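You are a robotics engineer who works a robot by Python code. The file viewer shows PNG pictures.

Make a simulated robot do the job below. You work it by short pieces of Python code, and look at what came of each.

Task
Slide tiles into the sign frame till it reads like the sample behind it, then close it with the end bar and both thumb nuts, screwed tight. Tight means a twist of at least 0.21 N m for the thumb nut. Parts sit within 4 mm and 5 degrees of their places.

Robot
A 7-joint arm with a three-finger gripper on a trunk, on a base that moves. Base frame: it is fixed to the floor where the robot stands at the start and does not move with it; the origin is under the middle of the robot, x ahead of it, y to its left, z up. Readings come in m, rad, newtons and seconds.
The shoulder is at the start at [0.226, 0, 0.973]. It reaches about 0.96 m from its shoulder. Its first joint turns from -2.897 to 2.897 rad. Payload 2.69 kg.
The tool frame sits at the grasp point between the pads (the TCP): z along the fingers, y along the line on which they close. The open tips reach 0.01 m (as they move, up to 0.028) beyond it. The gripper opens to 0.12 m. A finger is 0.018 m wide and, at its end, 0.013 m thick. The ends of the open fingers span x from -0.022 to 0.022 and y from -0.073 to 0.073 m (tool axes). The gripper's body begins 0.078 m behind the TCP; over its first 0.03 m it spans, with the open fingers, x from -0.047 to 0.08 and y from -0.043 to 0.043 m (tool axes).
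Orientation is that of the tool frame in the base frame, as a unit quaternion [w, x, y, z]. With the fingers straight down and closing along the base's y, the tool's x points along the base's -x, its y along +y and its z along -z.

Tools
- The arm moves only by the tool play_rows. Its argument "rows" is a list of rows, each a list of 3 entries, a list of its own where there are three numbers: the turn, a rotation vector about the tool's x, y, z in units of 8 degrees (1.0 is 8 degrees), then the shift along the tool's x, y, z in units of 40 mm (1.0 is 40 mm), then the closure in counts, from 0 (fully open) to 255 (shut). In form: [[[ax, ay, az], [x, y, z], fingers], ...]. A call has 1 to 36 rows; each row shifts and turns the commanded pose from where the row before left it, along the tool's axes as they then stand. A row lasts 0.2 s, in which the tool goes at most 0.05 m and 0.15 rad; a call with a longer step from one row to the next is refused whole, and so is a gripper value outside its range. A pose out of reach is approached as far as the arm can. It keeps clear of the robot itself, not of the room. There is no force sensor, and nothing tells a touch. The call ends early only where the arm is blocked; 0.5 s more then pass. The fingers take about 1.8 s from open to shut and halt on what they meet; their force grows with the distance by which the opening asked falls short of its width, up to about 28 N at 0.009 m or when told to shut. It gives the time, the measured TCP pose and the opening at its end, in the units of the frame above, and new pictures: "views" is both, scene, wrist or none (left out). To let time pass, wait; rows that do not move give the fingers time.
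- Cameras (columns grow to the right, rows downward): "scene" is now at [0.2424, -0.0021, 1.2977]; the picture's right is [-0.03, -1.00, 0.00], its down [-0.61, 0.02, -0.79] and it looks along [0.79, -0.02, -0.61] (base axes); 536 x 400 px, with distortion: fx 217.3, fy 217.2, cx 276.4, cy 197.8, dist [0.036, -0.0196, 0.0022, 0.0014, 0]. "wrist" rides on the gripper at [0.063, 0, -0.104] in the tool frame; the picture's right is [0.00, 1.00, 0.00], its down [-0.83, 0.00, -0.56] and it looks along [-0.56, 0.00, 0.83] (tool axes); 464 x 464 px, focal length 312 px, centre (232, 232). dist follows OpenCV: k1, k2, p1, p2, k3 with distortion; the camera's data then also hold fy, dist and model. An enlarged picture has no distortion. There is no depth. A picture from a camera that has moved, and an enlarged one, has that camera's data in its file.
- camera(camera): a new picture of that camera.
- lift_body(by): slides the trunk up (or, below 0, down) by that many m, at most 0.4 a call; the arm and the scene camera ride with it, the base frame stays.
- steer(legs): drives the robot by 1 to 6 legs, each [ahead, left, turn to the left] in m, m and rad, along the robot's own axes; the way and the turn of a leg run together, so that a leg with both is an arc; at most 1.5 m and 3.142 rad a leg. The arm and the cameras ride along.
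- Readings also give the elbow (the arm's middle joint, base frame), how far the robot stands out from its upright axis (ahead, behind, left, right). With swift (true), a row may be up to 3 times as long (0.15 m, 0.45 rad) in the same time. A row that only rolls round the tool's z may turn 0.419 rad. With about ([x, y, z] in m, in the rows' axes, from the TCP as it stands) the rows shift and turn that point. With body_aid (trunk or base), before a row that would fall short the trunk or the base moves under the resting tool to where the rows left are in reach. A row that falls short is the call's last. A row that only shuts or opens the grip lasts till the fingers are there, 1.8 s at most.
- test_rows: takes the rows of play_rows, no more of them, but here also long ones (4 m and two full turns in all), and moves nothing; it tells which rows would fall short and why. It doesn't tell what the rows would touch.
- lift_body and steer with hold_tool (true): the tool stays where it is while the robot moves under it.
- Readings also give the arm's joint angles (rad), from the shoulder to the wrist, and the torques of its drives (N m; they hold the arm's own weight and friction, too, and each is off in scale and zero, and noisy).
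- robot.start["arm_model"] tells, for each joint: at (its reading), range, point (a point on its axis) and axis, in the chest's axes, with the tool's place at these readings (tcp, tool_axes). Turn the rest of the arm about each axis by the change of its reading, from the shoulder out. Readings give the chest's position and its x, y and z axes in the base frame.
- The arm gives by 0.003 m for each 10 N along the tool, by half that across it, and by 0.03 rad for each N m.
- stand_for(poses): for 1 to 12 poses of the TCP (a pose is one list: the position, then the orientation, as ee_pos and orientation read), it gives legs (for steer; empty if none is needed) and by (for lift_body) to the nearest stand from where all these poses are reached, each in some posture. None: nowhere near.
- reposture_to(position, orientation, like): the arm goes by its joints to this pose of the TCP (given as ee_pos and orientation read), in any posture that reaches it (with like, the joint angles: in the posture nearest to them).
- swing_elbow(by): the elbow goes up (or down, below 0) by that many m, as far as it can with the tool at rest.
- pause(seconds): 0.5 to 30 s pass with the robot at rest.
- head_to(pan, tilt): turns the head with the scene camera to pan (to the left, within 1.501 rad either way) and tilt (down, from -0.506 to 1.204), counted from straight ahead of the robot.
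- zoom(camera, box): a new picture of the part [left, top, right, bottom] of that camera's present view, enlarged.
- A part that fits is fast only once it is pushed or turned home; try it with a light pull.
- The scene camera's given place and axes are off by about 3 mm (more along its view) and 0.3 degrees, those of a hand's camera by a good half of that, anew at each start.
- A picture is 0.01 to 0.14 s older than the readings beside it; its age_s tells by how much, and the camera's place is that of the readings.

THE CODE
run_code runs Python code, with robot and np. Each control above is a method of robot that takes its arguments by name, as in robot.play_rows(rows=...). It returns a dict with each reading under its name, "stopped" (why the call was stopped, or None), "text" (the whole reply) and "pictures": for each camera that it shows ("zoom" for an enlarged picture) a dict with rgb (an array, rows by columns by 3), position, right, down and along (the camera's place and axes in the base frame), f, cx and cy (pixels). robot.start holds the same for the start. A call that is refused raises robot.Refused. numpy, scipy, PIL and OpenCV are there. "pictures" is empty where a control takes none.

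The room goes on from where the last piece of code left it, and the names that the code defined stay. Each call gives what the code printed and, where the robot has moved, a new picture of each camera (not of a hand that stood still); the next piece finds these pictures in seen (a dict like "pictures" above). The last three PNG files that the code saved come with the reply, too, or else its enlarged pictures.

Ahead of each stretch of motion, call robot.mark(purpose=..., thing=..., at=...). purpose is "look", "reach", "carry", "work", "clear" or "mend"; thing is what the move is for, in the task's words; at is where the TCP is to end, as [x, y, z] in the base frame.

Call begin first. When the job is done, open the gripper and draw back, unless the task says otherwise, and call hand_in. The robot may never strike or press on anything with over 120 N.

Request:
begin()

```text
The code runs in /workdir/runs/start0.
time: 0.0
ee_pos: [0.5553, 0.0944, 1.0979]
orientation: [0.001, 0.0, 1.0, 0.0]
gripper_width: 0.1201
joint angles: [0.834, 2.07, -0.901, 1.82, -0.855, 1.993, -1.819]
joint torques: [0.41, 10.93, 6.79, -3.37, 0.18, -0.13, -0.05]
elbow: [0.4535, -0.2099, 1.1625]
trunk travel left (down, up): [-0.55, 0.063]
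robot x, y, heading: [0.0013, -0.0012, 0.003]
stands out: [0.603, 0.306, 0.306, 0.306]
chest position: [0.1262, -0.0004, 0.9743]
chest axes: [[1.0, 0.0, 0.0], [0.0, 1.0, 0.0], [0.0, 0.0, 1.0]]
head pan, tilt: [-0.024, 0.658]
at 0 s; pictures: scene, wrist
```

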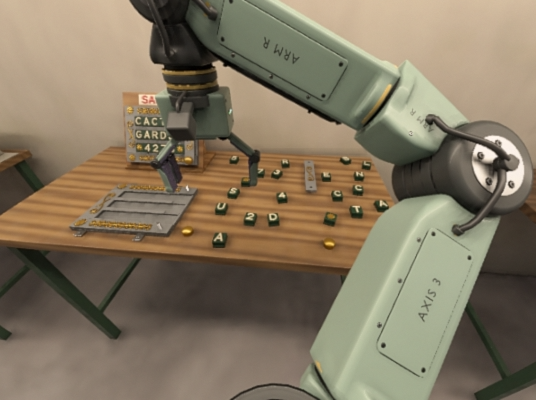

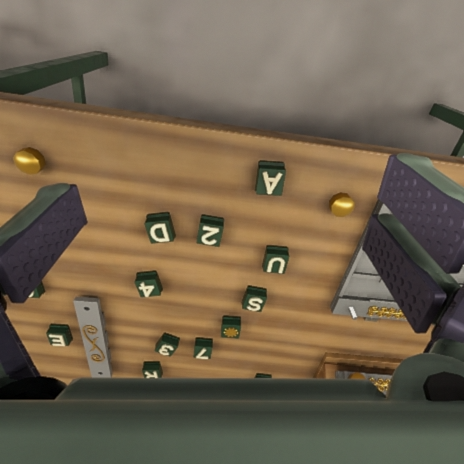

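```python
import json
print(robot.start.keys())
for k,v in robot.start.items():
    if k!='pictures': print(k, v)
for k,v in robot.start['pictures'].items():
    print(k,{a:(b if a!='rgb' else b.shape) for a,b in v.items()})
z=robot.zoom(camera='scene', box=[110,80,220,180])
z=robot.zoom(camera='scene', box=[60,165,210,260])
z=robot.zoom(camera='scene', box=[200,140,400,260])
print({a:(b if a!='rgb' else b.shape) for a,b in z['pictures']['zoom'].items()})
```

```text
dict_keys(['stopped', 'text', 'time', 'ee_pos', 'orientation', 'gripper_width', 'joint angles', 'joint torques', 'elbow', 'trunk travel left (down, up)', 'robot x, y, heading', 'stands out', 'chest position', 'chest axes', 'head pan, tilt', 'pictures', 'arm_model'])
stopped None
text time: 0.0
ee_pos: [0.5553, 0.0944, 1.0979]
orientation: [0.001, 0.0, 1.0, 0.0]
gripper_width: 0.1201
joint angles: [0.834, 2.07, -0.901, 1.82, -0.855, 1.993, -1.819]
joint torques: [0.41, 10.93, 6.79, -3.37, 0.18, -0.13, -0.05]
elbow: [0.4535, -0.2099, 1.1625]
trunk travel left (down, up): [-0.55, 0.063]
robot x, y, heading: [0.0013, -0.0012, 0.003]
stands out: [0.603, 0.306, 0.306, 0.306]
chest position: [0.1262, -0.0004, 0.9743]
chest axes: [[1.0, 0.0, 0.0], [0.0, 1.0, 0.0], [0.0, 0.0, 1.0]]
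head pan, tilt: [-0.024, 0.658]
time 0.0
ee_pos [0.5553, 0.0944, 1.0979]
orientation [0.001, 0.0, 1.0, 0.0]
gripper_width 0.1201
joint angles [0.834, 2.07, -0.901, 1.82, -0.855, 1.993, -1.819]
joint torques [0.41, 10.93, 6.79, -3.37, 0.18, -0.13, -0.05]
elbow [0.4535, -0.2099, 1.1625]
trunk travel left (down, up) [-0.55, 0.063]
robot x, y, heading [0.0013, -0.0012, 0.003]
stands out [0.603, 0.306, 0.306, 0.306]
chest position [0.1262, -0.0004, 0.9743]
chest axes [[1.0, 0.0, 0.0], [0.0, 1.0, 0.0], [0.0, 0.0, 1.0]]
head pan, tilt [-0.024, 0.658]
arm_model {'at': [0.83409, 2.06979, -0.90024, 1.82055, -0.85573, 1.99299, -1.81846], 'range': [[-2.86234, 2.86234], [-1.15192, 2.16421], [-2.56563, 2.56563], [0.03491, 2.56563], [-2.86234, 2.86234], [-2.00713, 2.00713], [-3.00197, 3.00197]], 'point': [[0.1, 0.0, 0.1], [0.1, 0.0, 0.0], [0.1637, -0.0702, 0.0517], [0.3258, -0.2078, 0.1915], [0.375, -0.1217, 0.2599], [0.4296, 0.0948, 0.3604], [0.4296, 0.0948, 0.2904]], 'axis': [[0.0, 0.0, -1.0], [-0.7407, -0.6718, 0.0], [0.59, -0.6504, 0.4785], [-0.7121, -0.1398, 0.688], [0.2229, 0.8842, 0.4105], [-0.9696, 0.2448, -0.0008], [0.0009, 0.0005, -1.0]], 'slides': [False, False, False, False, False, False, False], 'tcp': [0.4298, 0.0949, 0.125], 'tool_axes': [[-1.0, -0.0003, -0.0009], [-0.0003, 1.0, 0.0005], [0.0009, 0.0005, -1.0]]}
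scene {'position': array([ 0.2424, -0.0021,  1.2977]), 'right': array([-0.0252, -0.9997,  0.    ]), 'down': array([-0.6116,  0.0154, -0.791 ]), 'along': array([ 0.7908, -0.02  , -0.6118]), 'f': 217.3, 'cx': 276.4, 'cy': 197.8, 'fy': 217.2, 'dist': array([ 0.036 , -0.0196,  0.0022,  0.0014,  0.    ]), 'model': 'radial', 'age_s': 0.1, 'rgb': (400, 536, 3)}
wrist {'position': array([0.493 , 0.0951, 1.202 ]), 'right': array([-0.0046,  1.    ,  0.0017]), 'down': array([0.8311, 0.0029, 0.5561]), 'along': array([ 0.5561,  0.004 , -0.8311]), 'f': 311.6, 'cx': 232.0, 'cy': 232.0, 'age_s': 0.103, 'rgb': (464, 464, 3)}
{'position': array([ 0.2424, -0.0021,  1.2977]), 'right': array([-0.0252, -0.9997,  0.    ]), 'down': array([-0.6116,  0.0154, -0.791 ]), 'along': array([ 0.7908, -0.02  , -0.6118]), 'f': 587.1, 'cx': 205.8, 'cy': 192.2, 'age_s': 0.1, 'rgb': (396, 536, 3)}
at 0 s; pictures: 002_zoom.png, 003_zoom.png, 004_zoom.png
```

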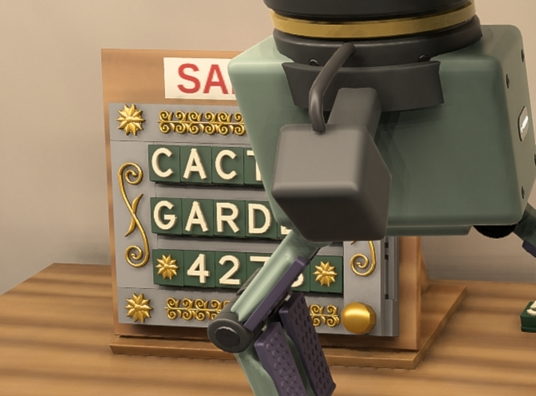

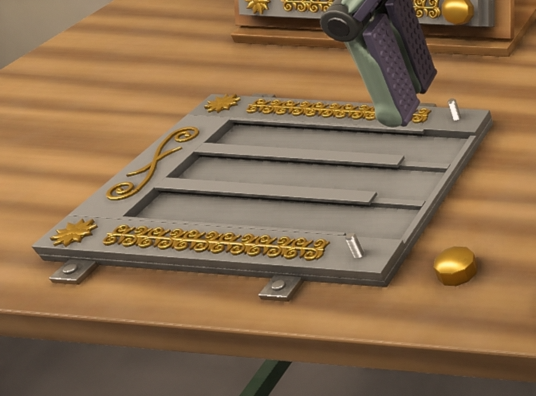

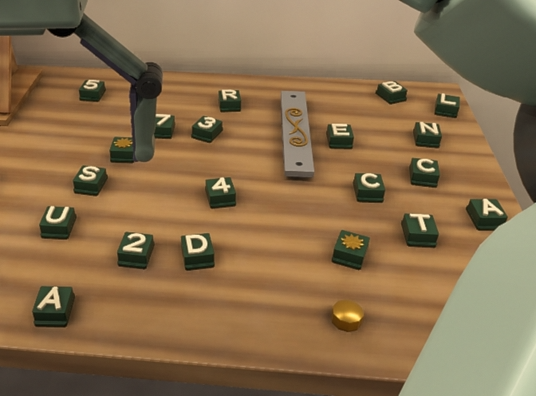

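```python
z=robot.zoom(camera='scene', box=[135,175,205,245])
z=robot.zoom(camera='scene', box=[205,190,295,257])
z=robot.zoom(camera='wrist', box=[130,140,370,380])
```

```text
at 0 s; pictures: 005_zoom.png, 006_zoom.png, 007_zoom.png
```

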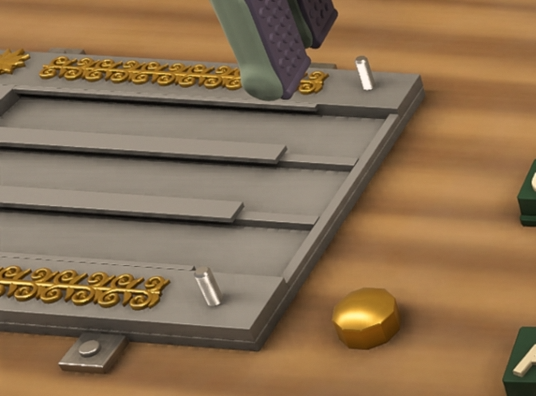

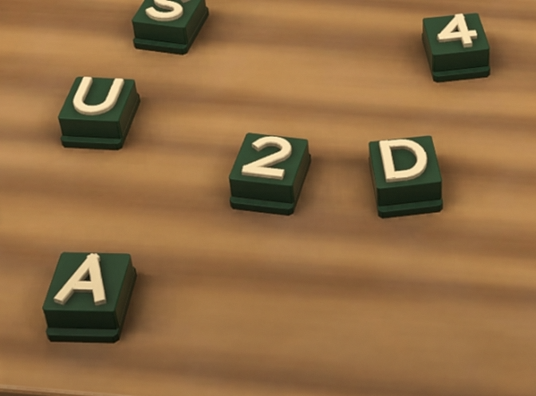

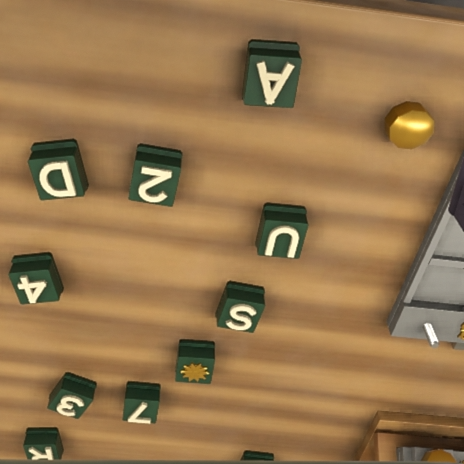

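```python
import numpy as np, cv2, os
from PIL import Image, ImageDraw
from scipy.spatial.transform import Rotation as Rot
print(os.listdir('.'))
def ray(p,u,v):
    if p.get('dist') is not None and np.any(p['dist']):
        K=np.array([[p['f'],0,p['cx']],[0,p.get('fy',p['f']),p['cy']],[0,0,1.]])
        x,y=cv2.undistortPoints(np.array([[[u,v]]],float),K,np.array(p['dist'],float))[0,0]
    else:
        x=(u-p['cx'])/p['f']; y=(v-p['cy'])/p.get('fy',p['f'])
    d=x*p['right']+y*p['down']+p['along']
    return np.array(p['position']),d/np.linalg.norm(d)
def onz(p,u,v,z):
    o,d=ray(p,u,v); return o+d*(z-o[2])/d[2]
def proj(p,X):
    X=np.atleast_2d(X)-p['position']
    c=np.stack([X@p['right'],X@p['down'],X@p['along']],1)
    if p.get('dist') is not None and np.any(p['dist']):
        K=np.array([[p['f'],0,p['cx']],[0,p.get('fy',p['f']),p['cy']],[0,0,1.]])
        return cv2.projectPoints(c,np.zeros(3),np.zeros(3),K,np.array(p['dist'],float))[0][:,0]
    return np.stack([c[:,0]/c[:,2]*p['f']+p['cx'],c[:,1]/c[:,2]*p.get('fy',p['f'])+p['cy']],1)
def tri(obs):
    A=np.zeros((3,3));b=np.zeros(3);R=[]
    for p,u,v in obs:
        o,d=ray(p,u,v);M=np.eye(3)-np.outer(d,d);A+=M;b+=M@o;R.append((o,M))
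    X=np.linalg.solve(A,b)
    return X,[round(float(np.linalg.norm(M@(X-o))*1000),2) for o,M in R]
def Z(cam,box):
    return robot.zoom(camera=cam,box=[int(b) for b in box])['pictures']['zoom']
np.set_printoptions(precision=4,suppress=True,linewidth=150)
s1=Z('scene',[135,175,205,245]); s2=Z('scene',[205,190,295,257]); w1=Z('wrist',[130,140,370,380]); w2=Z('wrist',[320,260,400,340])
for p in (s1,s2,w1,w2): print(p['f'],p['cx'],p['cy'],p['rgb'].shape)
print('A apex',tri([(s2,93,256),(w1,273,103)]))
print('A left foot',tri([(s2,59,301),(w1,289,64)]))
print('U',tri([(s2,86,79),(w1,296,253)]))
print('4',tri([(s2,462,15),(w1,28,302)]))
print('stud',tri([(s1,362,60),(w1,434,343)]))
print('nut',tri([(s1,367,310),(w1,410,127)]))
```

```text
['now.json', '.link', '.new', '.mark', '.shown', 'printed.txt', 'pics']
1233.7 867.6 129.4 (396, 536, 3)
1288.0 423.8 46.4 (396, 536, 3)
602.5 197.2 177.9 (464, 464, 3)
1807.4 -510.4 -162.4 (464, 464, 3)
A apex (array([0.6768, 0.1473, 0.8364]), [0.41, 0.41])
A left foot (array([0.6474, 0.1563, 0.8385]), [0.76, 0.76])
U (array([0.8039, 0.1733, 0.8435]), [1.2, 1.2])
4 (array([ 0.8492, -0.0399,  0.8512]), [0.18, 0.18])
stud (array([0.8888, 0.2976, 0.8588]), [1.06, 1.06])
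nut (array([0.6963, 0.2452, 0.8335]), [0.18, 0.18])
at 0 s; pictures: 009_zoom.png, 010_zoom.png, 011_zoom.png
```

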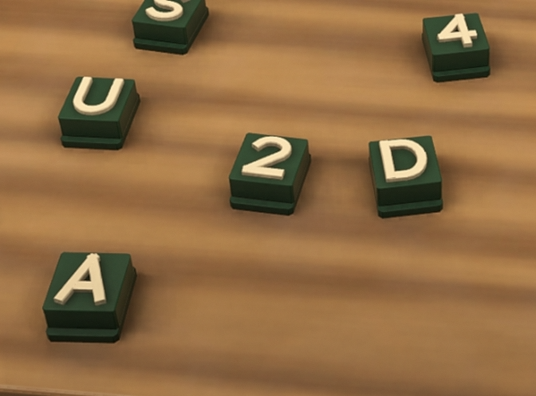

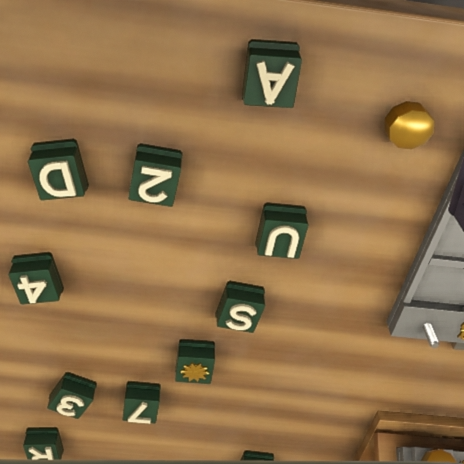

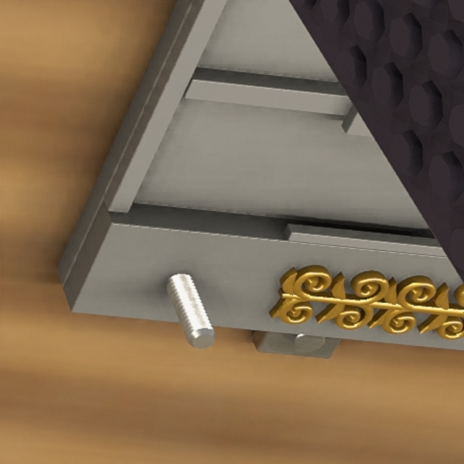

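```python
def ortho(ps,x0,x1,y0,y1,z,res=0.001):
    xs=np.arange(x1,x0,-res); ys=np.arange(y1,y0,-res)
    XX,YY=np.meshgrid(xs,ys,indexing='ij')
    P=np.stack([XX.ravel(),YY.ravel(),np.full(XX.size,z)],1)
    out=np.zeros(XX.shape+(3,),np.uint8)
    for p in ps:
        uv=proj(p,P).reshape(XX.shape+(2,)).astype(np.float32)
        h,w=p['rgb'].shape[:2]
        m=(uv[...,0]>=0)&(uv[...,0]<=w-1)&(uv[...,1]>=0)&(uv[...,1]<=h-1)&(((P-p['position'])@p['along']).reshape(XX.shape)>0)
        im=cv2.remap(np.ascontiguousarray(p['rgb']),uv[...,0],uv[...,1],cv2.INTER_CUBIC)
        out[m]=im[m]
    return out
def grid(im,x0,x1,y0,y1,res,step=0.05):
    I=Image.fromarray(im);d=ImageDraw.Draw(I,'RGBA')
    for x in np.arange(np.ceil(x0/step)*step,x1,step):
        r=(x1-x)/res; d.line([(0,r),(I.width,r)],fill=(0,255,255,70)); d.text((2,r-10),'%.3f'%x,fill=(255,255,255))
    for y in np.arange(np.ceil(y0/step)*step,y1,step):
        c=(y1-y)/res; d.line([(c,0),(c,I.height)],fill=(0,255,255,70)); d.text((c+2,2),'%.3f'%y,fill=(255,255,255))
    return I
S0=[Z('scene',[a,b,a+110,b+82]) for a in (0,100,200,300) for b in (125,195)]
im=ortho(S0,0.5,1.3,-0.6,0.8,0.84,0.001)
grid(im,0.5,1.3,-0.6,0.8,0.001).save('top.png')
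```

```text
at 0 s; pictures: top.png
```

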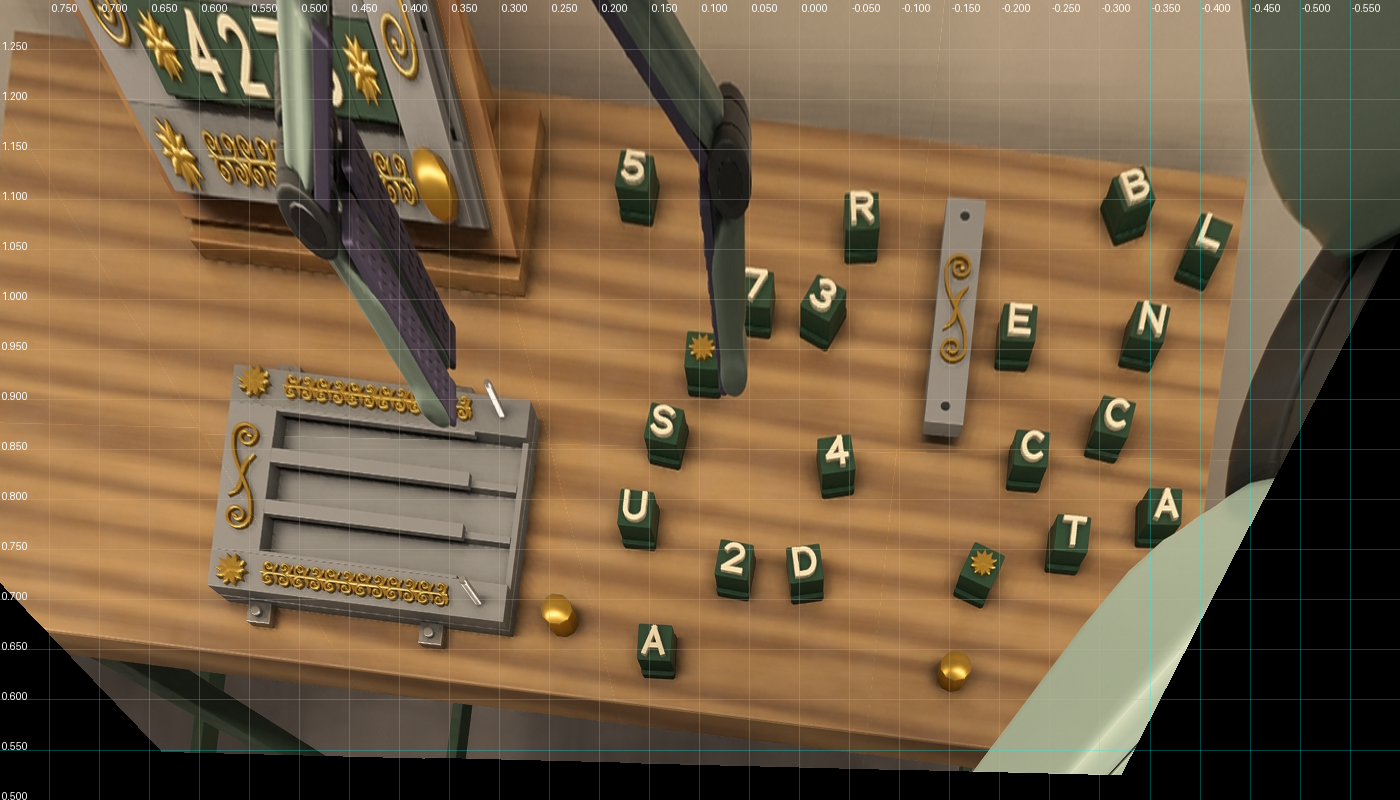

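```python
AM=robot.start['arm_model']
q0=np.array(AM['at']); PT=np.array(AM['point']); AX=np.array(AM['axis']); AX/=np.linalg.norm(AX,axis=1)[:,None]
RNG=np.array(AM['range'])
def fk(q):
    R=np.eye(3);t=np.zeros(3);pts=[];axs=[]
    for i in range(7):
        p=R@PT[i]+t; a=R@AX[i]; pts.append(p); axs.append(a)
        Ri=Rot.from_rotvec(a*(q[i]-q0[i])).as_matrix()
        R=Ri@R; t=Ri@(t-p)+p
    return R@np.array(AM['tcp'])+t, R@np.array(AM['tool_axes']).T, np.array(pts), np.array(axs)
def Rdown(yaw):  # tool y = base y turned by yaw
    return Rot.from_euler('z',yaw).as_matrix()@np.diag([-1.,1,-1])
def quat(R):
    x,y,z,w=Rot.from_matrix(R).as_quat(); return [w,x,y,z]
def q2R(q):
    return Rot.from_quat([q[1],q[2],q[3],q[0]]).as_matrix()
from scipy.optimize import least_squares
def ik(p,R,qi,w=0.02):
    def f(q):
        P,RR,_,_=fk(q)
        return np.r_[(P-p)*10,Rot.from_matrix(RR@R.T).as_rotvec()*3,w*(q-qi)]
    r=least_squares(f,np.clip(qi,RNG[:,0]+.011,RNG[:,1]-.011),bounds=(RNG[:,0]+.01,RNG[:,1]-.01))
    return r.x,np.linalg.norm(r.fun[:6])
pts={'C1':(.85,-.233,-5),'A1':(.66,.145,0),'C2':(.885,-.315,-7),'T':(.768,-.275,-5),'U':(.79,.165,0),'S':(.878,.137,-10),'A2':(.794,-.365,5),'R':(1.09,-.062,0),'D':(.738,-.004,0),'E':(.98,-.22,0),'N':(.98,-.352,0),'5':(1.132,.167,0),'nut':(.63,-.155,0),'nut2':(.69,.243,0),'G?':(.62,-.33,0),'bay1':(.835,.315,-6.5),'bay3':(.73,.325,-6.5),'mid':(.85,.42,-6.5)}
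for bx,by,bh,dz in [(0.2,0.0,0,0.05),(0.22,0.0,-.11,0.05),(0.18,0.0,0,0.0)]:
    print('---',bx,by,bh,dz)
    Rb=Rot.from_euler('z',bh).as_matrix(); c=np.array([bx,by,0])+Rb@np.array([.125,0,.9743+dz])
    for k,(x,y,a) in pts.items():
        for z in (0.85,0.93):
            q,e=ik(Rb.T@(np.array([x,y,z])-c),Rb.T@Rdown(np.radians(a)),q0)
            if z==0.85: print(k,q.round(2),round(e,3),'elbow',(Rb@fk(q)[2][3]+c).round(2),end=' | ')
            else: print(round(e,3),q[5].round(2))
print(robot.stand_for(poses=[[x,y,.85]+quat(Rdown(np.radians(a))) for k,(x,y,a) in pts.items() if k in ('A1','A2','R','N','5','nut','bay1','mid','G?')])['text'])
```

```text
--- 0.2 0.0 0 0.05
C1 [ 1.43  1.64 -1.46  1.85 -1.48  1.66 -2.62] 0.0 elbow [ 0.51 -0.35  1.05] | 0.0 1.81
A1 [ 0.74  1.75 -1.4   2.53 -1.33  1.52 -1.34] 0.0 elbow [ 0.71 -0.21  1.09] | 0.0 1.55
C2 [ 1.38  1.65 -1.49  1.56 -1.49  1.65 -2.84] 0.0 elbow [ 0.53 -0.35  1.05] | 0.0 1.78
T [ 1.68  1.61 -1.43  2.02 -1.48  1.68 -2.71] 0.0 elbow [ 0.42 -0.36  1.04] | 0.0 1.87
U [ 0.66  1.7  -1.47  2.15 -1.4   1.58 -1.65] 0.0 elbow [ 0.73 -0.19  1.08] | 0.0 1.66
S [ 0.66  1.69 -1.5   1.9  -1.43  1.6  -1.73] 0.0 elbow [ 0.73 -0.19  1.07] | 0.0 1.69
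A2 [ 1.64  1.57 -1.42  1.8  -1.57  1.72 -2.99] 0.317 elbow [ 0.44 -0.36  1.03] | 0.318 1.98
R [ 0.58  1.66 -1.55  0.96 -1.51  1.64 -2.75] 0.001 elbow [ 0.74 -0.17  1.06] | 0.001 1.75
D [ 1.23  1.64 -1.39  2.42 -1.39  1.64 -1.94] 0.0 elbow [ 0.58 -0.33  1.05] | 0.0 1.79
E [ 1.07  1.66 -1.52  1.38 -1.5   1.64 -2.83] 0.0 elbow [ 0.63 -0.3   1.06] | 0.0 1.76
N [ 1.16  1.64 -1.51  1.23 -1.57  1.63 -2.99] 0.358 elbow [ 0.6  -0.31  1.05] | 0.414 1.77
5 [-0.13  1.66 -1.58  0.21 -1.54  1.64 -2.8 ] 0.044 elbow [0.78 0.08 1.05] | 0.131 1.73
nut [ 1.89  1.49 -1.3   2.56 -1.38  1.79 -2.47] 0.09 elbow [ 0.34 -0.35  1.  ] | 0.0 2.0
nut2 [ 0.42  1.76 -1.47  2.28 -1.36  1.53 -1.27] 0.0 elbow [ 0.76 -0.11  1.09] | 0.0 1.55
G? [ 2.07  1.36 -1.28  2.22 -1.57  1.94 -2.99] 0.12 elbow [ 0.29 -0.33  0.96] | 0.049 2.0
bay1 [ 0.22  1.7  -1.53  1.73 -1.43  1.59 -1.51] 0.0 elbow [ 0.78 -0.04  1.07] | 0.0 1.67
bay3 [ 0.19  1.74 -1.51  1.99 -1.4   1.55 -1.22] 0.0 elbow [ 0.78 -0.03  1.09] | 0.0 1.59
mid [-0.09  1.69 -1.55  1.38 -1.46  1.61 -1.56] 0.0 elbow [0.78 0.07 1.07] | 0.0 1.71
--- 0.22 0.0 -0.11 0.05
C1 [ 1.34  1.63 -1.45  1.96 -1.47  1.66 -2.54] 0.0 elbow [ 0.52 -0.38  1.05] | 0.0 1.81
A1 [ 0.53  1.79 -1.41  2.54 -1.31  1.48 -1.24] 0.0 elbow [ 0.75 -0.21  1.11] | 0.0 1.48
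C2 [ 1.32  1.65 -1.48  1.69 -1.49  1.65 -2.76] 0.0 elbow [ 0.53 -0.37  1.05] | 0.0 1.79
T [ 1.6   1.6  -1.42  2.12 -1.47  1.69 -2.64] 0.0 elbow [ 0.43 -0.39  1.04] | 0.0 1.89
U [ 0.49  1.72 -1.47  2.17 -1.4   1.57 -1.56] 0.0 elbow [ 0.76 -0.2   1.08] | 0.0 1.62
S [ 0.51  1.7  -1.5   1.93 -1.42  1.59 -1.65] 0.0 elbow [ 0.75 -0.2   1.07] | 0.0 1.67
A2 [ 1.56  1.53 -1.38  1.88 -1.57  1.77 -2.99] 0.167 elbow [ 0.44 -0.39  1.02] | 0.146 2.0
R [ 0.5   1.66 -1.54  1.1  -1.5   1.64 -2.65] 0.0 elbow [ 0.76 -0.2   1.06] | 0.001 1.75
D [ 1.07  1.66 -1.39  2.48 -1.37  1.61 -1.83] 0.0 elbow [ 0.61 -0.34  1.06] | 0.0 1.73
E [ 0.99  1.66 -1.51  1.5  -1.49  1.64 -2.74] 0.0 elbow [ 0.64 -0.33  1.06] | 0.0 1.76
N [ 1.07  1.62 -1.47  1.29 -1.57  1.67 -2.99] 0.169 elbow [ 0.61 -0.34  1.05] | 0.216 1.82
5 [-0.15  1.66 -1.58  0.47 -1.53  1.65 -2.64] 0.002 elbow [0.8  0.02 1.06] | 0.039 1.75
nut [ 1.76  1.55 -1.31  2.56 -1.3   1.75 -2.43] 0.32 elbow [ 0.37 -0.38  1.03] | 0.066 2.0
nut2 [ 0.22  1.77 -1.48  2.27 -1.36  1.51 -1.2 ] 0.0 elbow [ 0.79 -0.1   1.1 ] | 0.0 1.51
G? [ 2.    1.3  -1.24  2.3  -1.57  2.   -2.99] 0.021 elbow [ 0.29 -0.34  0.94] | 0.0 2.0
bay1 [ 0.05  1.71 -1.53  1.73 -1.43  1.59 -1.45] 0.0 elbow [ 0.8  -0.04  1.07] | 0.0 1.66
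bay3 [ 0.    1.74 -1.52  1.97 -1.39  1.55 -1.17] 0.0 elbow [ 0.8  -0.03  1.09] | 0.0 1.58
mid [-0.26  1.69 -1.55  1.35 -1.46  1.61 -1.52] 0.0 elbow [0.79 0.06 1.07] | 0.0 1.7
--- 0.18 0.0 0 0.0
C1 [ 1.37  1.67 -1.37  1.75 -1.43  1.74 -2.64] 0.0 elbow [ 0.51 -0.34  1.02] | 0.0 1.89
A1 [ 0.77  1.83 -1.27  2.44 -1.18  1.56 -1.44] 0.0 elbow [ 0.68 -0.22  1.08] | 0.0 1.63
C2 [ 1.32  1.7  -1.43  1.45 -1.46  1.73 -2.86] 0.0 elbow [ 0.53 -0.34  1.03] | 0.0 1.85
T [ 1.61  1.63 -1.32  1.93 -1.43  1.79 -2.71] 0.0 elbow [ 0.43 -0.36  1.  ] | 0.0 1.96
U [ 0.65  1.77 -1.39  2.05 -1.31  1.64 -1.71] 0.0 elbow [ 0.71 -0.19  1.05] | 0.0 1.73
S [ 0.63  1.76 -1.43  1.79 -1.36  1.66 -1.79] 0.0 elbow [ 0.71 -0.18  1.05] | 0.0 1.76
A2 [ 1.55  1.56 -1.28  1.72 -1.57  1.86 -2.99] 0.33 elbow [ 0.45 -0.36  0.98] | 0.349 2.0
R [ 0.47  1.73 -1.53  0.74 -1.49  1.71 -2.86] 0.001 elbow [ 0.74 -0.13  1.03] | 0.002 1.83
D [ 1.18  1.67 -1.26  2.32 -1.29  1.73 -1.96] 0.0 elbow [ 0.57 -0.32  1.02] | 0.0 1.86
E [ 1.    1.72 -1.47  1.25 -1.46  1.71 -2.88] 0.0 elbow [ 0.63 -0.28  1.03] | 0.0 1.83
N [ 1.1   1.69 -1.44  1.15 -1.57  1.7  -2.99] 0.455 elbow [ 0.6  -0.3   1.02] | 0.542 1.82
5 [-0.13  1.72 -1.57  0.2  -1.55  1.67 -2.82] 0.242 elbow [0.75 0.08 1.03] | 0.37 1.75
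nut [ 1.75  1.4  -1.09  2.5  -1.28  1.99 -2.37] 0.0 elbow [ 0.37 -0.36  0.93] | 0.0 2.0
nut2 [ 0.44  1.85 -1.38  2.2  -1.24  1.55 -1.37] 0.0 elbow [ 0.73 -0.12  1.08] | 0.0 1.61
G? [ 1.98  1.42 -1.16  2.14 -1.48  2.   -2.99] 0.018 elbow [ 0.29 -0.34  0.93] | 0.012 2.0
bay1 [ 0.2   1.77 -1.48  1.63 -1.36  1.65 -1.58] 0.0 elbow [ 0.76 -0.04  1.05] | 0.0 1.74
bay3 [ 0.2   1.83 -1.46  1.91 -1.29  1.59 -1.3 ] 0.0 elbow [ 0.75 -0.04  1.07] | 0.0 1.65
mid [-0.11  1.75 -1.52  1.27 -1.41  1.68 -1.64] 0.0 elbow [0.75 0.07 1.04] | 0.0 1.78
legs: [[0.3, 0.0, 0.0]]
by: -0.1
at 0 s; pictures: scene, wrist
```

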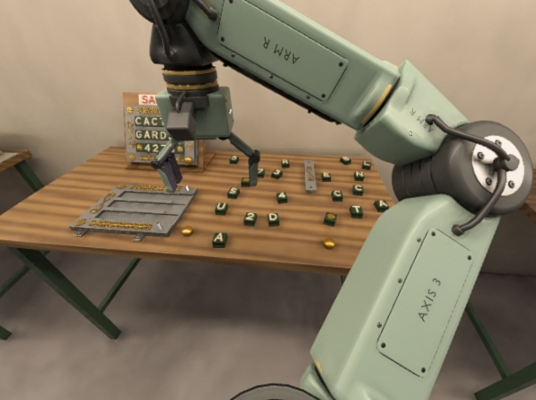

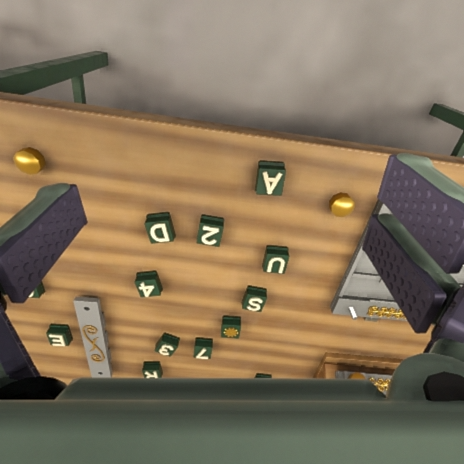

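```python
W0=[Z('wrist',[a,b,a+155,b+155]) for a in (0,154,309) for b in (110,235)]
S0f=[Z('scene',[a,b,a+89,b+66]) for a,b in ((62,175),(125,175),(280,145))]
robot.mark(purpose='reach',thing='tiles and sign frame',at=[0.755,0.094,1.098])
r=robot.steer(legs=[[0.2,0,0]])
print(r['text'])
z=Z('scene',[20,70,180,230])
```

```text
time: 1.9
ee_pos: [0.758, 0.0935, 1.0974]
orientation: [0.0, 0.003, 1.0, 0.0]
gripper_width: 0.1201
joint angles: [0.834, 2.07, -0.901, 1.82, -0.855, 1.993, -1.819]
joint torques: [0.38, 10.86, 6.81, -3.55, 0.17, -0.12, -0.07]
elbow: [0.6545, -0.2098, 1.1627]
trunk travel left (down, up): [-0.55, 0.063]
robot x, y, heading: [0.2044, -0.0013, 0.005]
stands out: [0.603, 0.306, 0.306, 0.306]
chest position: [0.3284, -0.0014, 0.9729]
chest axes: [[1.0, -0.0039, -0.0002], [0.0039, 1.0, 0.0], [0.0002, 0.0, 1.0]]
head pan, tilt: [-0.024, 0.658]
at 2 s; pictures: scene, wrist, 029_zoom.png, 030_zoom.png, 032_zoom.png
```

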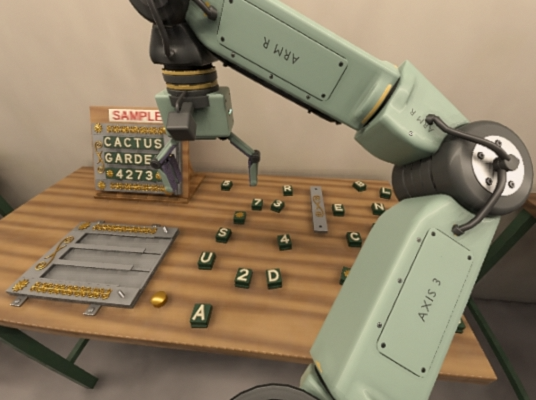

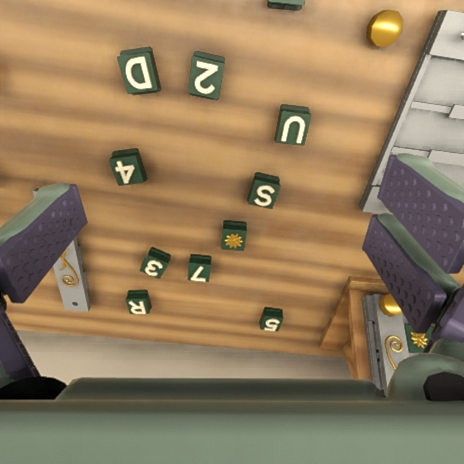

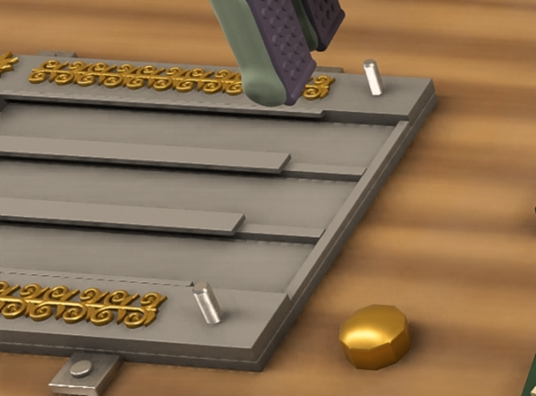

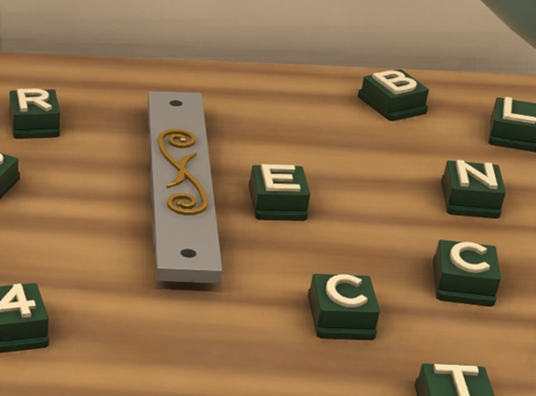

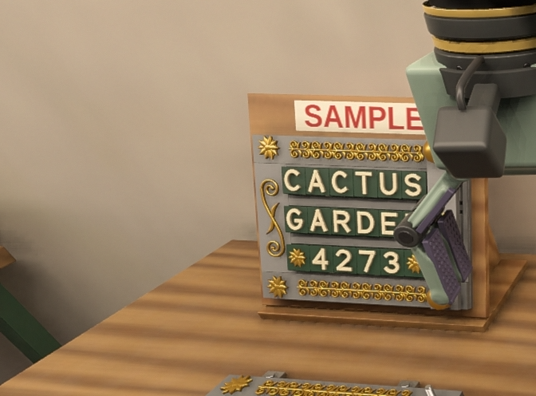

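```python
P1=dict(seen)
a1=Z('scene',[100,212,189,278]); a2=Z('scene',[88,250,177,316]); a3=Z('scene',[2,215,125,316])
def save(p,name,scale=2,pts=None,gridstep=50):
    I=Image.fromarray(p['rgb']).resize((p['rgb'].shape[1]*scale,p['rgb'].shape[0]*scale),Image.BICUBIC)
    d=ImageDraw.Draw(I,'RGBA')
    if gridstep:
        for u in range(0,p['rgb'].shape[1],gridstep):
            d.line([((u+.5)*scale,0),((u+.5)*scale,8)],fill=(0,255,255,255)); d.text((u*scale+3,8),str(u),fill=(0,255,255))
        for v in range(0,p['rgb'].shape[0],gridstep):
            d.line([(0,(v+.5)*scale),(8,(v+.5)*scale)],fill=(0,255,255,255)); d.text((10,v*scale),str(v),fill=(0,255,255))
    I.save(name)
save(a1,'a1.png');save(a2,'a2.png');save(a3,'a3.png')
```

```text
at 2 s; pictures: a1.png, a2.png, a3.png
```

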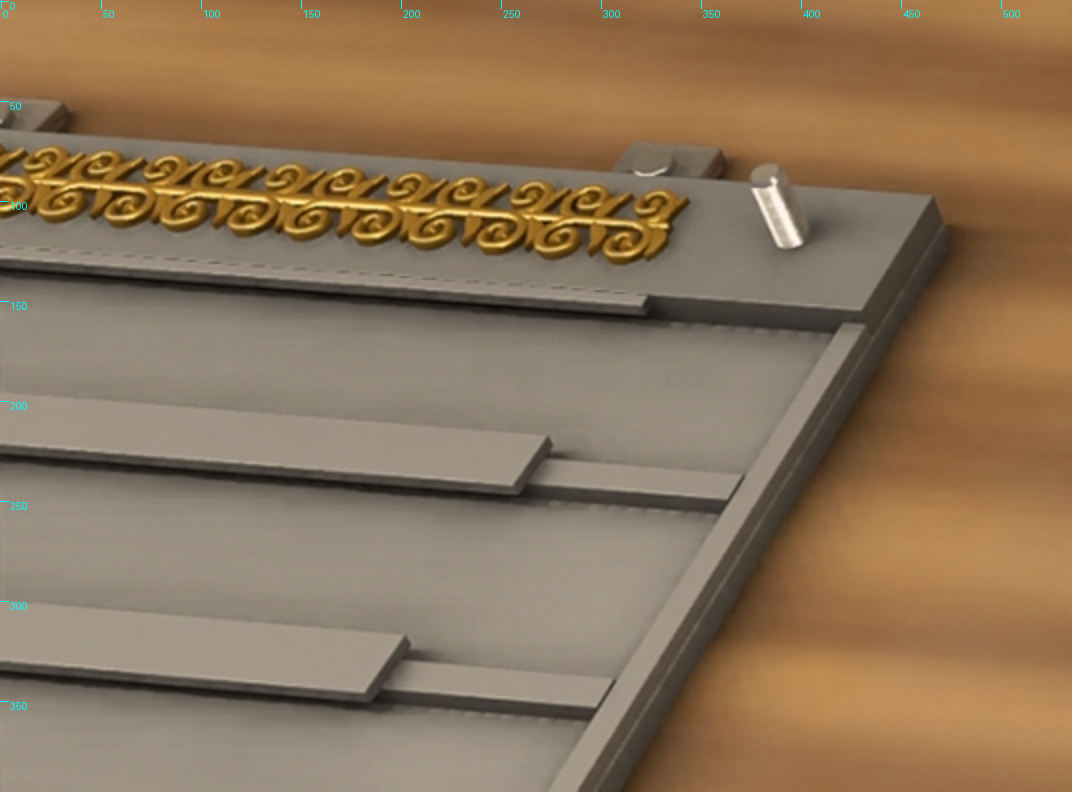

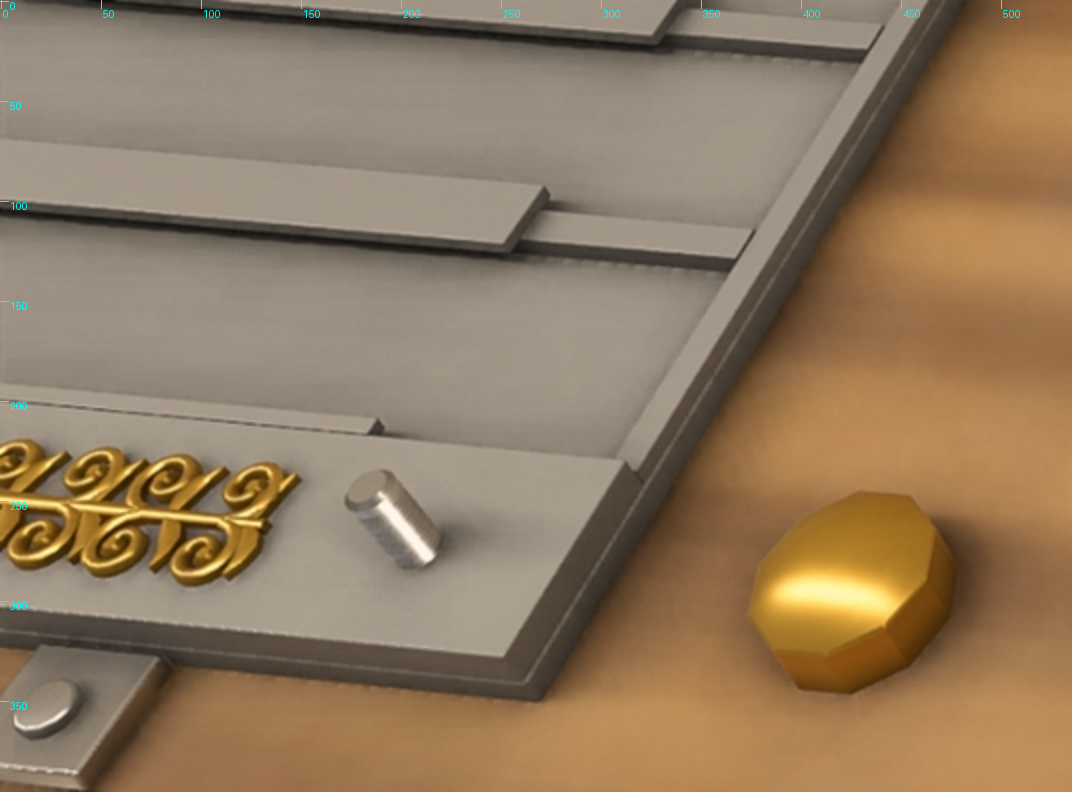

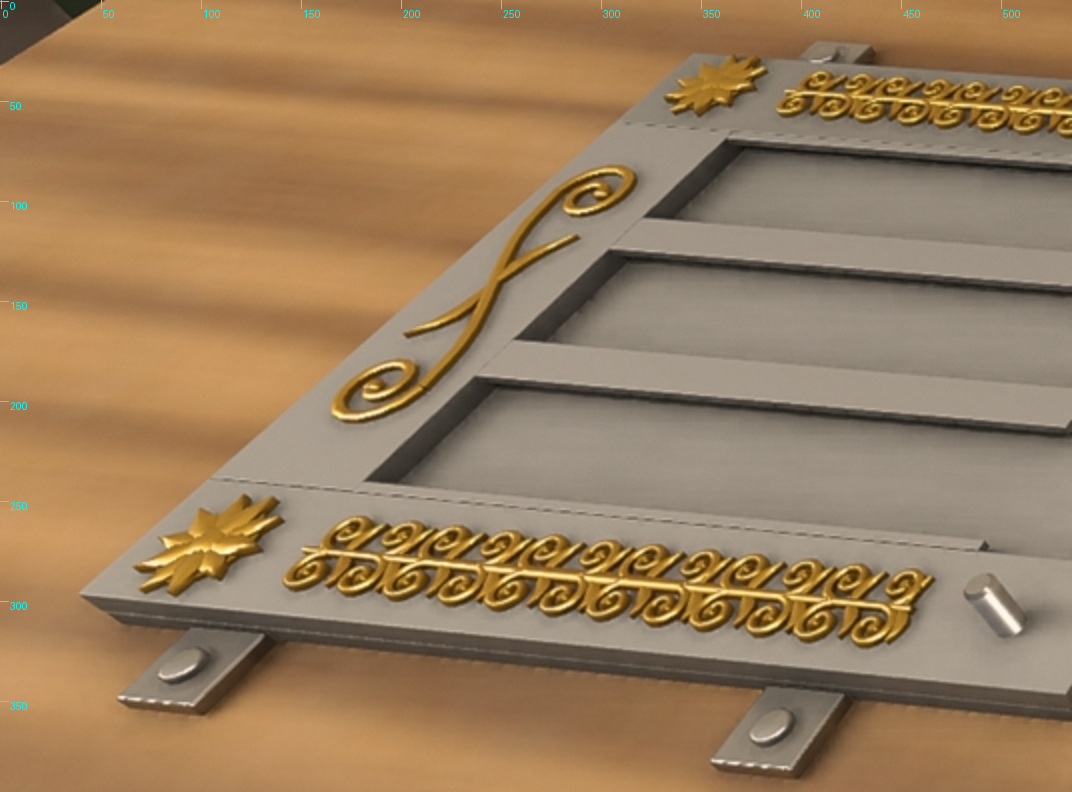

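```python
b1=Z('wrist',[384,0,464,80]); b2=Z('wrist',[384,75,464,155]); b3=Z('wrist',[110,20,235,145])
save(b1,'b1.png');save(b2,'b2.png');save(b3,'b3.png')
```

```text
at 2 s; pictures: b1.png, b2.png, b3.png
```

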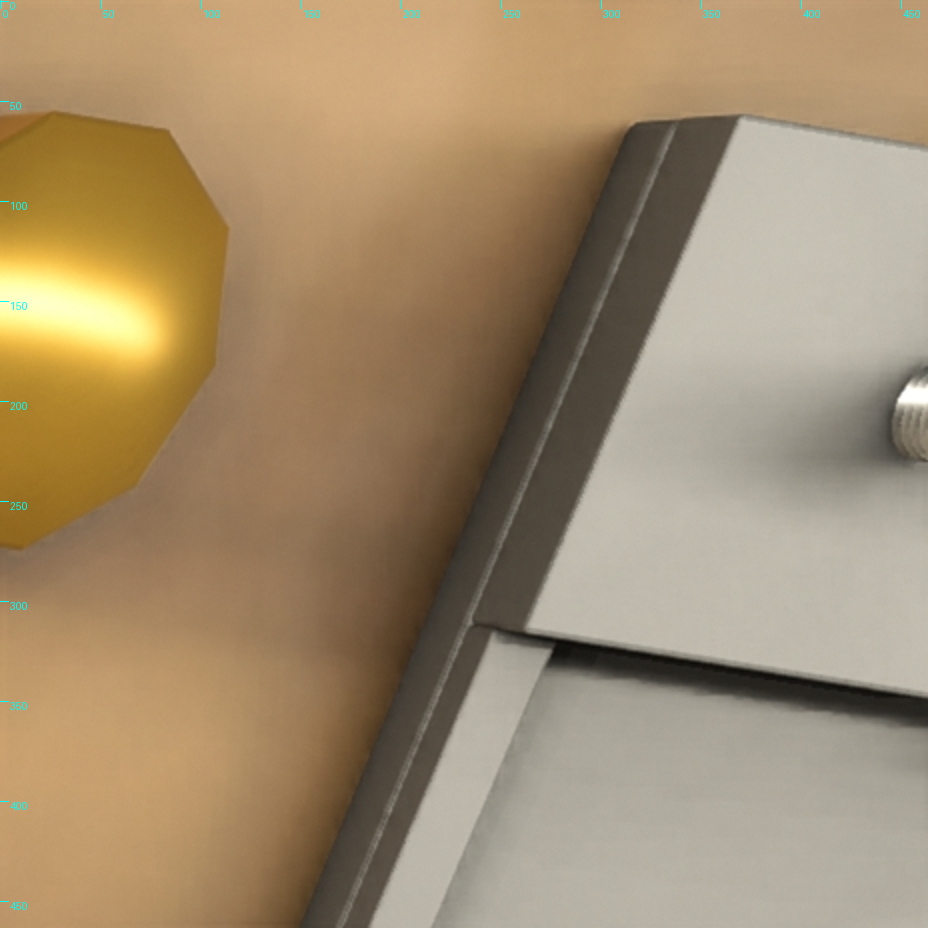

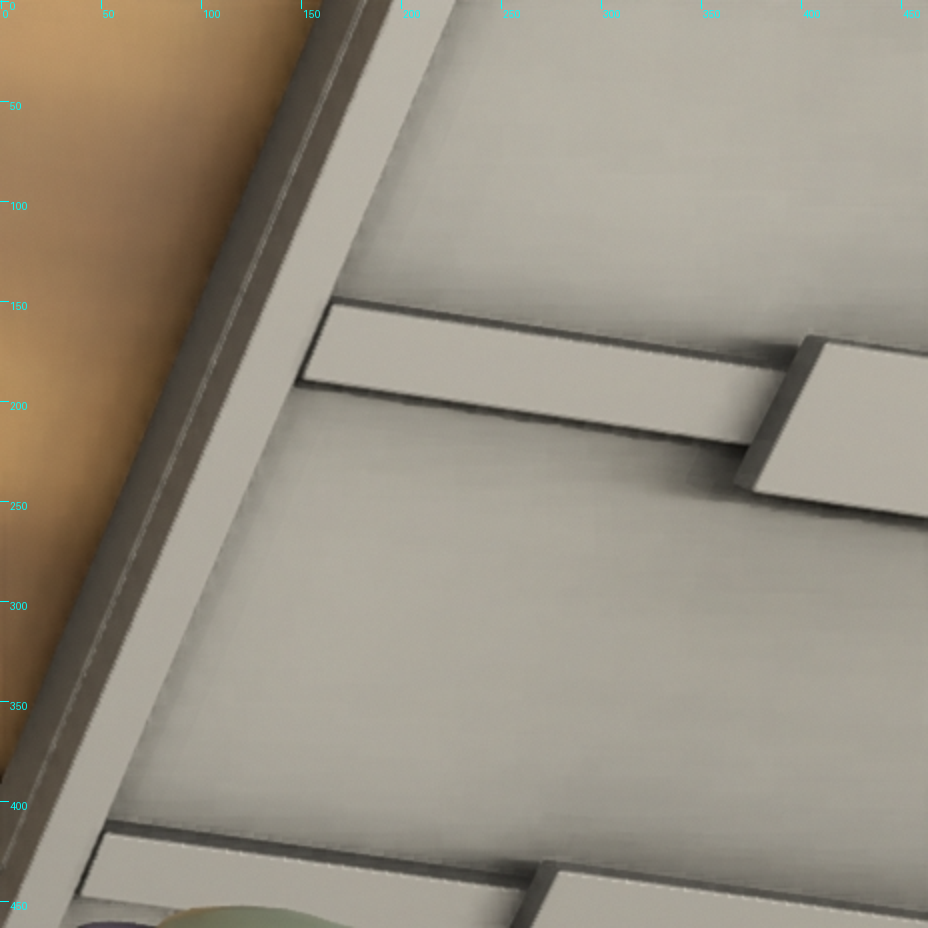

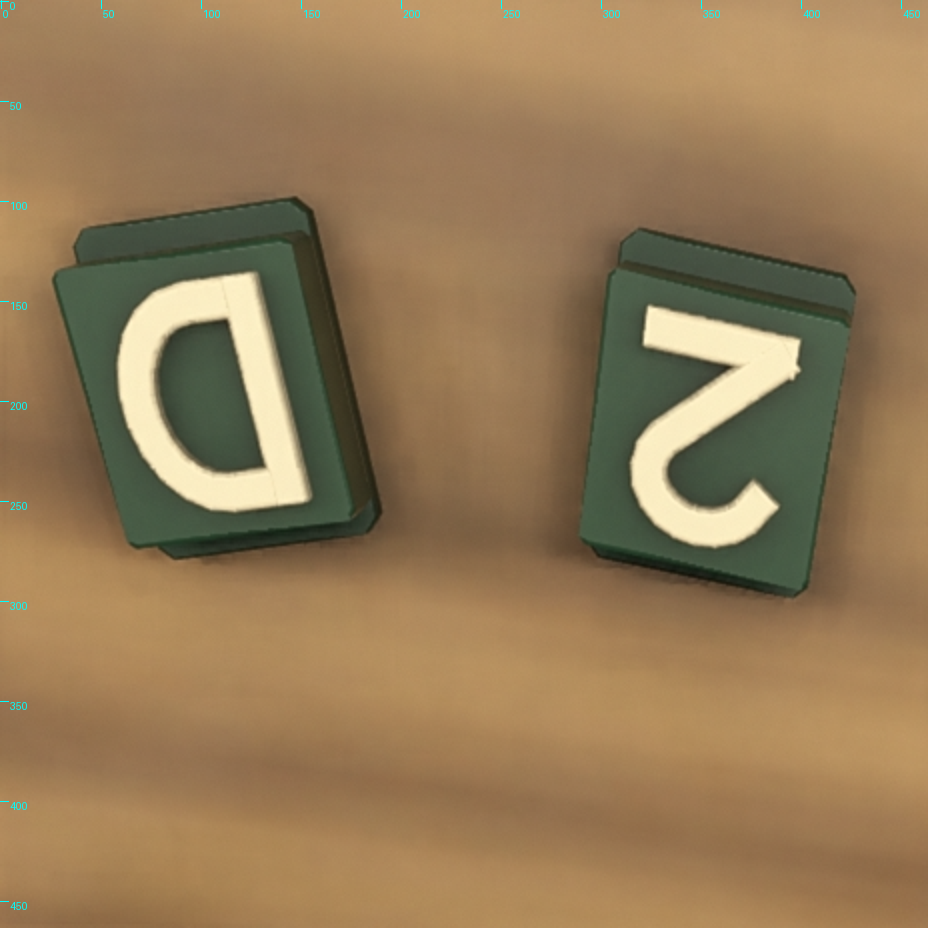

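```python
def adj(p,e):
    # e: shift (3) and turn (3) in the camera's own axes
    C=np.stack([p['right'],p['down'],p['along']],1)
    U,_,Vt=np.linalg.svd(C); C=U@Vt
    C2=C@Rot.from_rotvec(e[3:]).as_matrix()
    q=dict(p); q['position']=p['position']+C@e[:3]; q['right'],q['down'],q['along']=C2.T
    return q
def h(u,v): return (u/2-.25,v/2-.25)
OBS=[]
def add(p,cam,view,d,half=True):
    for k,uv in d.items(): OBS.append((p,cam,view,k,h(*uv) if half else uv))
add(a1,'s','s2',dict(FR=(932,195),FRi=(863,309),L0n=(643,305),L1f=(548,436),L1n=(518,487),L2f=(405,636),L2n=(368,693),R1f=(742,475),R1n=(727,500),R2f=(612,679),R2n=(595,708),SF=(765,175),SFb=(790,240)))
add(a2,'s','s2',dict(NR=(505,656),NRi=(624,460),L2f=(543,185),L2n=(506,244),R2f=(753,229),R2n=(735,260),L3f=(378,418),SN=(369,487),SNb=(417,550),NRb=(541,699)))
add(a3,'s','s2',dict(NL=(80,593),FL=(694,53),E1f=(727,138),E1n=(644,217),E2f=(609,249),E2n=(516,340),E3f=(477,376),E3n=(367,481)))
add(b1,'w','w2',dict(NR=(740,115),NRi=(524,629),NRb=(632,123)))
add(b2,'w','w2',dict(R2n=(333,304),R2f=(303,378),L2n=(827,342),L2f=(754,490),R1n=(107,832),R1f=(80,893),L1n=(560,871)))
add(w2,'w','w1',dict(FR=(73,311),FRi=(113,223),SF=(202,338),SFb=(180,283),L0n=(291,232),R1n=(194,80),R1f=(186,96),L1f=(346,132)),False)
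add(S0f[1],'s','s1',dict(FR=(432,80),FRi=(409,115),L1f=(290,155),L1n=(280,169),L2f=(243,215),L2n=(232,229),NR=(255,348),NRi=(287,294),SN=(201,287),SF=(370,63)),False)
FN=['x','y','z','yaw','H','W','pitch','chan','open','lipend','wall','left','ribz','studa','studb','studh','base']
F0=dict(x=.79,y=.285,z=.835,yaw=-.115,H=.11,W=.295,pitch=.052,chan=.044,open=.037,lipend=.052,wall=.006,left=.252,ribz=-.003,studa=.095,studb=.03,studh=.02,base=-.014)
def fpts(F):
    p,c,o=F['pitch'],F['chan']/2,F['open']/2
    L=dict(FR=(F['H'],0,0),NR=(-F['H'],0,0),FL=(F['H'],F['W'],0),NL=(-F['H'],F['W'],0),FRi=(p+c,0,0),NRi=(-p-c,0,0),NRb=(-F['H'],0,F['base']),
      L0n=(p+o,F['lipend'],0),L1f=(p-o,F['lipend'],0),L1n=(o,F['lipend'],0),L2f=(-o,F['lipend'],0),L2n=(-p+o,F['lipend'],0),L3f=(-p-o,F['lipend'],0),
      R1f=(p-c,F['wall'],F['ribz']),R1n=(c,F['wall'],F['ribz']),R2f=(-c,F['wall'],F['ribz']),R2n=(-p+c,F['wall'],F['ribz']),
      SF=(F['studa'],F['studb'],F['studh']),SFb=(F['studa'],F['studb'],0),SN=(-F['studa'],F['studb'],F['studh']),SNb=(-F['studa'],F['studb'],0))
    for i in (1,2,3):
        L['E%df'%i]=((2-i)*p+o,F['left'],0);L['E%dn'%i]=((2-i)*p-o,F['left'],0)
    return {k:f2w(F,v) for k,v in L.items()}
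def f2w(F,v):
    return np.array([F['x'],F['y'],F['z']])+np.asarray(v,float)@Rot.from_euler('z',F['yaw']).as_matrix().T
def w2f(F,X):
    return (np.asarray(X,float)-np.array([F['x'],F['y'],F['z']]))@Rot.from_euler('z',F['yaw']).as_matrix()
views=['s1','s2','w1','w2']
sig={'s':np.r_[.003,.003,.004,[.005]*3],'w':np.r_[.0017,.0017,.0023,[.003]*3]}; sv=np.r_[[.0004]*3,[.002]*3]
def res(x):
    F=dict(zip(FN,x[:len(FN)])); e=x[len(FN):].reshape(-1,6); P=fpts(F); r=[]
    for p,cam,view,k,uv in OBS:
        q=adj(p,e[0 if cam=='s' else 1]+e[2+views.index(view)])
        r+=list((proj(q,P[k])[0]-uv)/1.0)
    return np.r_[r,e[0]/sig['s'],e[1]/sig['w'],(e[2:]/sv).ravel()]
s=least_squares(res,np.r_[[F0[k] for k in FN],np.zeros(36)],x_scale=.001,loss='soft_l1')
F=dict(zip(FN,s.x)); sd=np.sqrt(np.diag(np.linalg.inv(s.jac.T@s.jac)))
print({k:(round(F[k],4),round(sd[i],4)) for i,k in enumerate(FN)}); print(s.x[len(FN):].reshape(-1,6))
rr=s.fun[:2*len(OBS)].reshape(-1,2); print(rr.std(), [(o[2],o[3],r_.round(1)) for o,r_ in zip(OBS,rr) if np.abs(r_).max()>1.5])
EE=s.x[len(FN):].reshape(-1,6)
```

```text
{'x': (np.float64(0.7932), np.float64(0.0024)), 'y': (np.float64(0.2826), np.float64(0.0023)), 'z': (np.float64(0.8383), np.float64(0.003)), 'yaw': (np.float64(-0.1321), np.float64(0.0034)), 'H': (np.float64(0.1112), np.float64(0.0007)), 'W': (np.float64(0.3003), np.float64(0.0021)), 'pitch': (np.float64(0.0518), np.float64(0.0003)), 'chan': (np.float64(0.0452), np.float64(0.0003)), 'open': (np.float64(0.0383), np.float64(0.0003)), 'lipend': (np.float64(0.0517), np.float64(0.0003)), 'wall': (np.float64(0.0062), np.float64(0.0002)), 'left': (np.float64(0.2522), np.float64(0.0017)), 'ribz': (np.float64(-0.0041), np.float64(0.0003)), 'studa': (np.float64(0.0946), np.float64(0.0006)), 'studb':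 (np.float64(0.027), np.float64(0.0003)), 'studh': (np.float64(0.0211), np.float64(0.0004)), 'base': (np.float64(-0.0161), np.float64(0.0004))}
[[ 0.0012 -0.0004  0.0008 -0.0014  0.0012  0.0055]
 [ 0.0004 -0.0002 -0.0002 -0.0007 -0.0009 -0.0001]
 [-0.     -0.      0.      0.0006 -0.0001  0.    ]
 [ 0.      0.     -0.     -0.0008  0.0003  0.0006]
 [-0.0001 -0.     -0.      0.0001 -0.0011 -0.0002]
 [ 0.0002  0.      0.     -0.0004  0.0006  0.0002]]
0.8039965972379897 [('s2', 'L1n', array([-2.5, -1.1])), ('s2', 'L2n', array([-1.5, -0.5])), ('s2', 'SNb', array([1.6, 0.2])), ('w1', 'SF', array([1.9, 0.5])), ('w1', 'SFb', array([-0.1, -1.9])), ('w1', 'R1n', array([-0.4, -1.8])), ('s1', 'L2f', array([ 1.8, -0.9])), ('s1', 'L2n', array([0. , 1.9])), ('s1', 'NR', array([-3.5, -0.2]))]
at 2 s; pictures: none, as the robot has not moved
```

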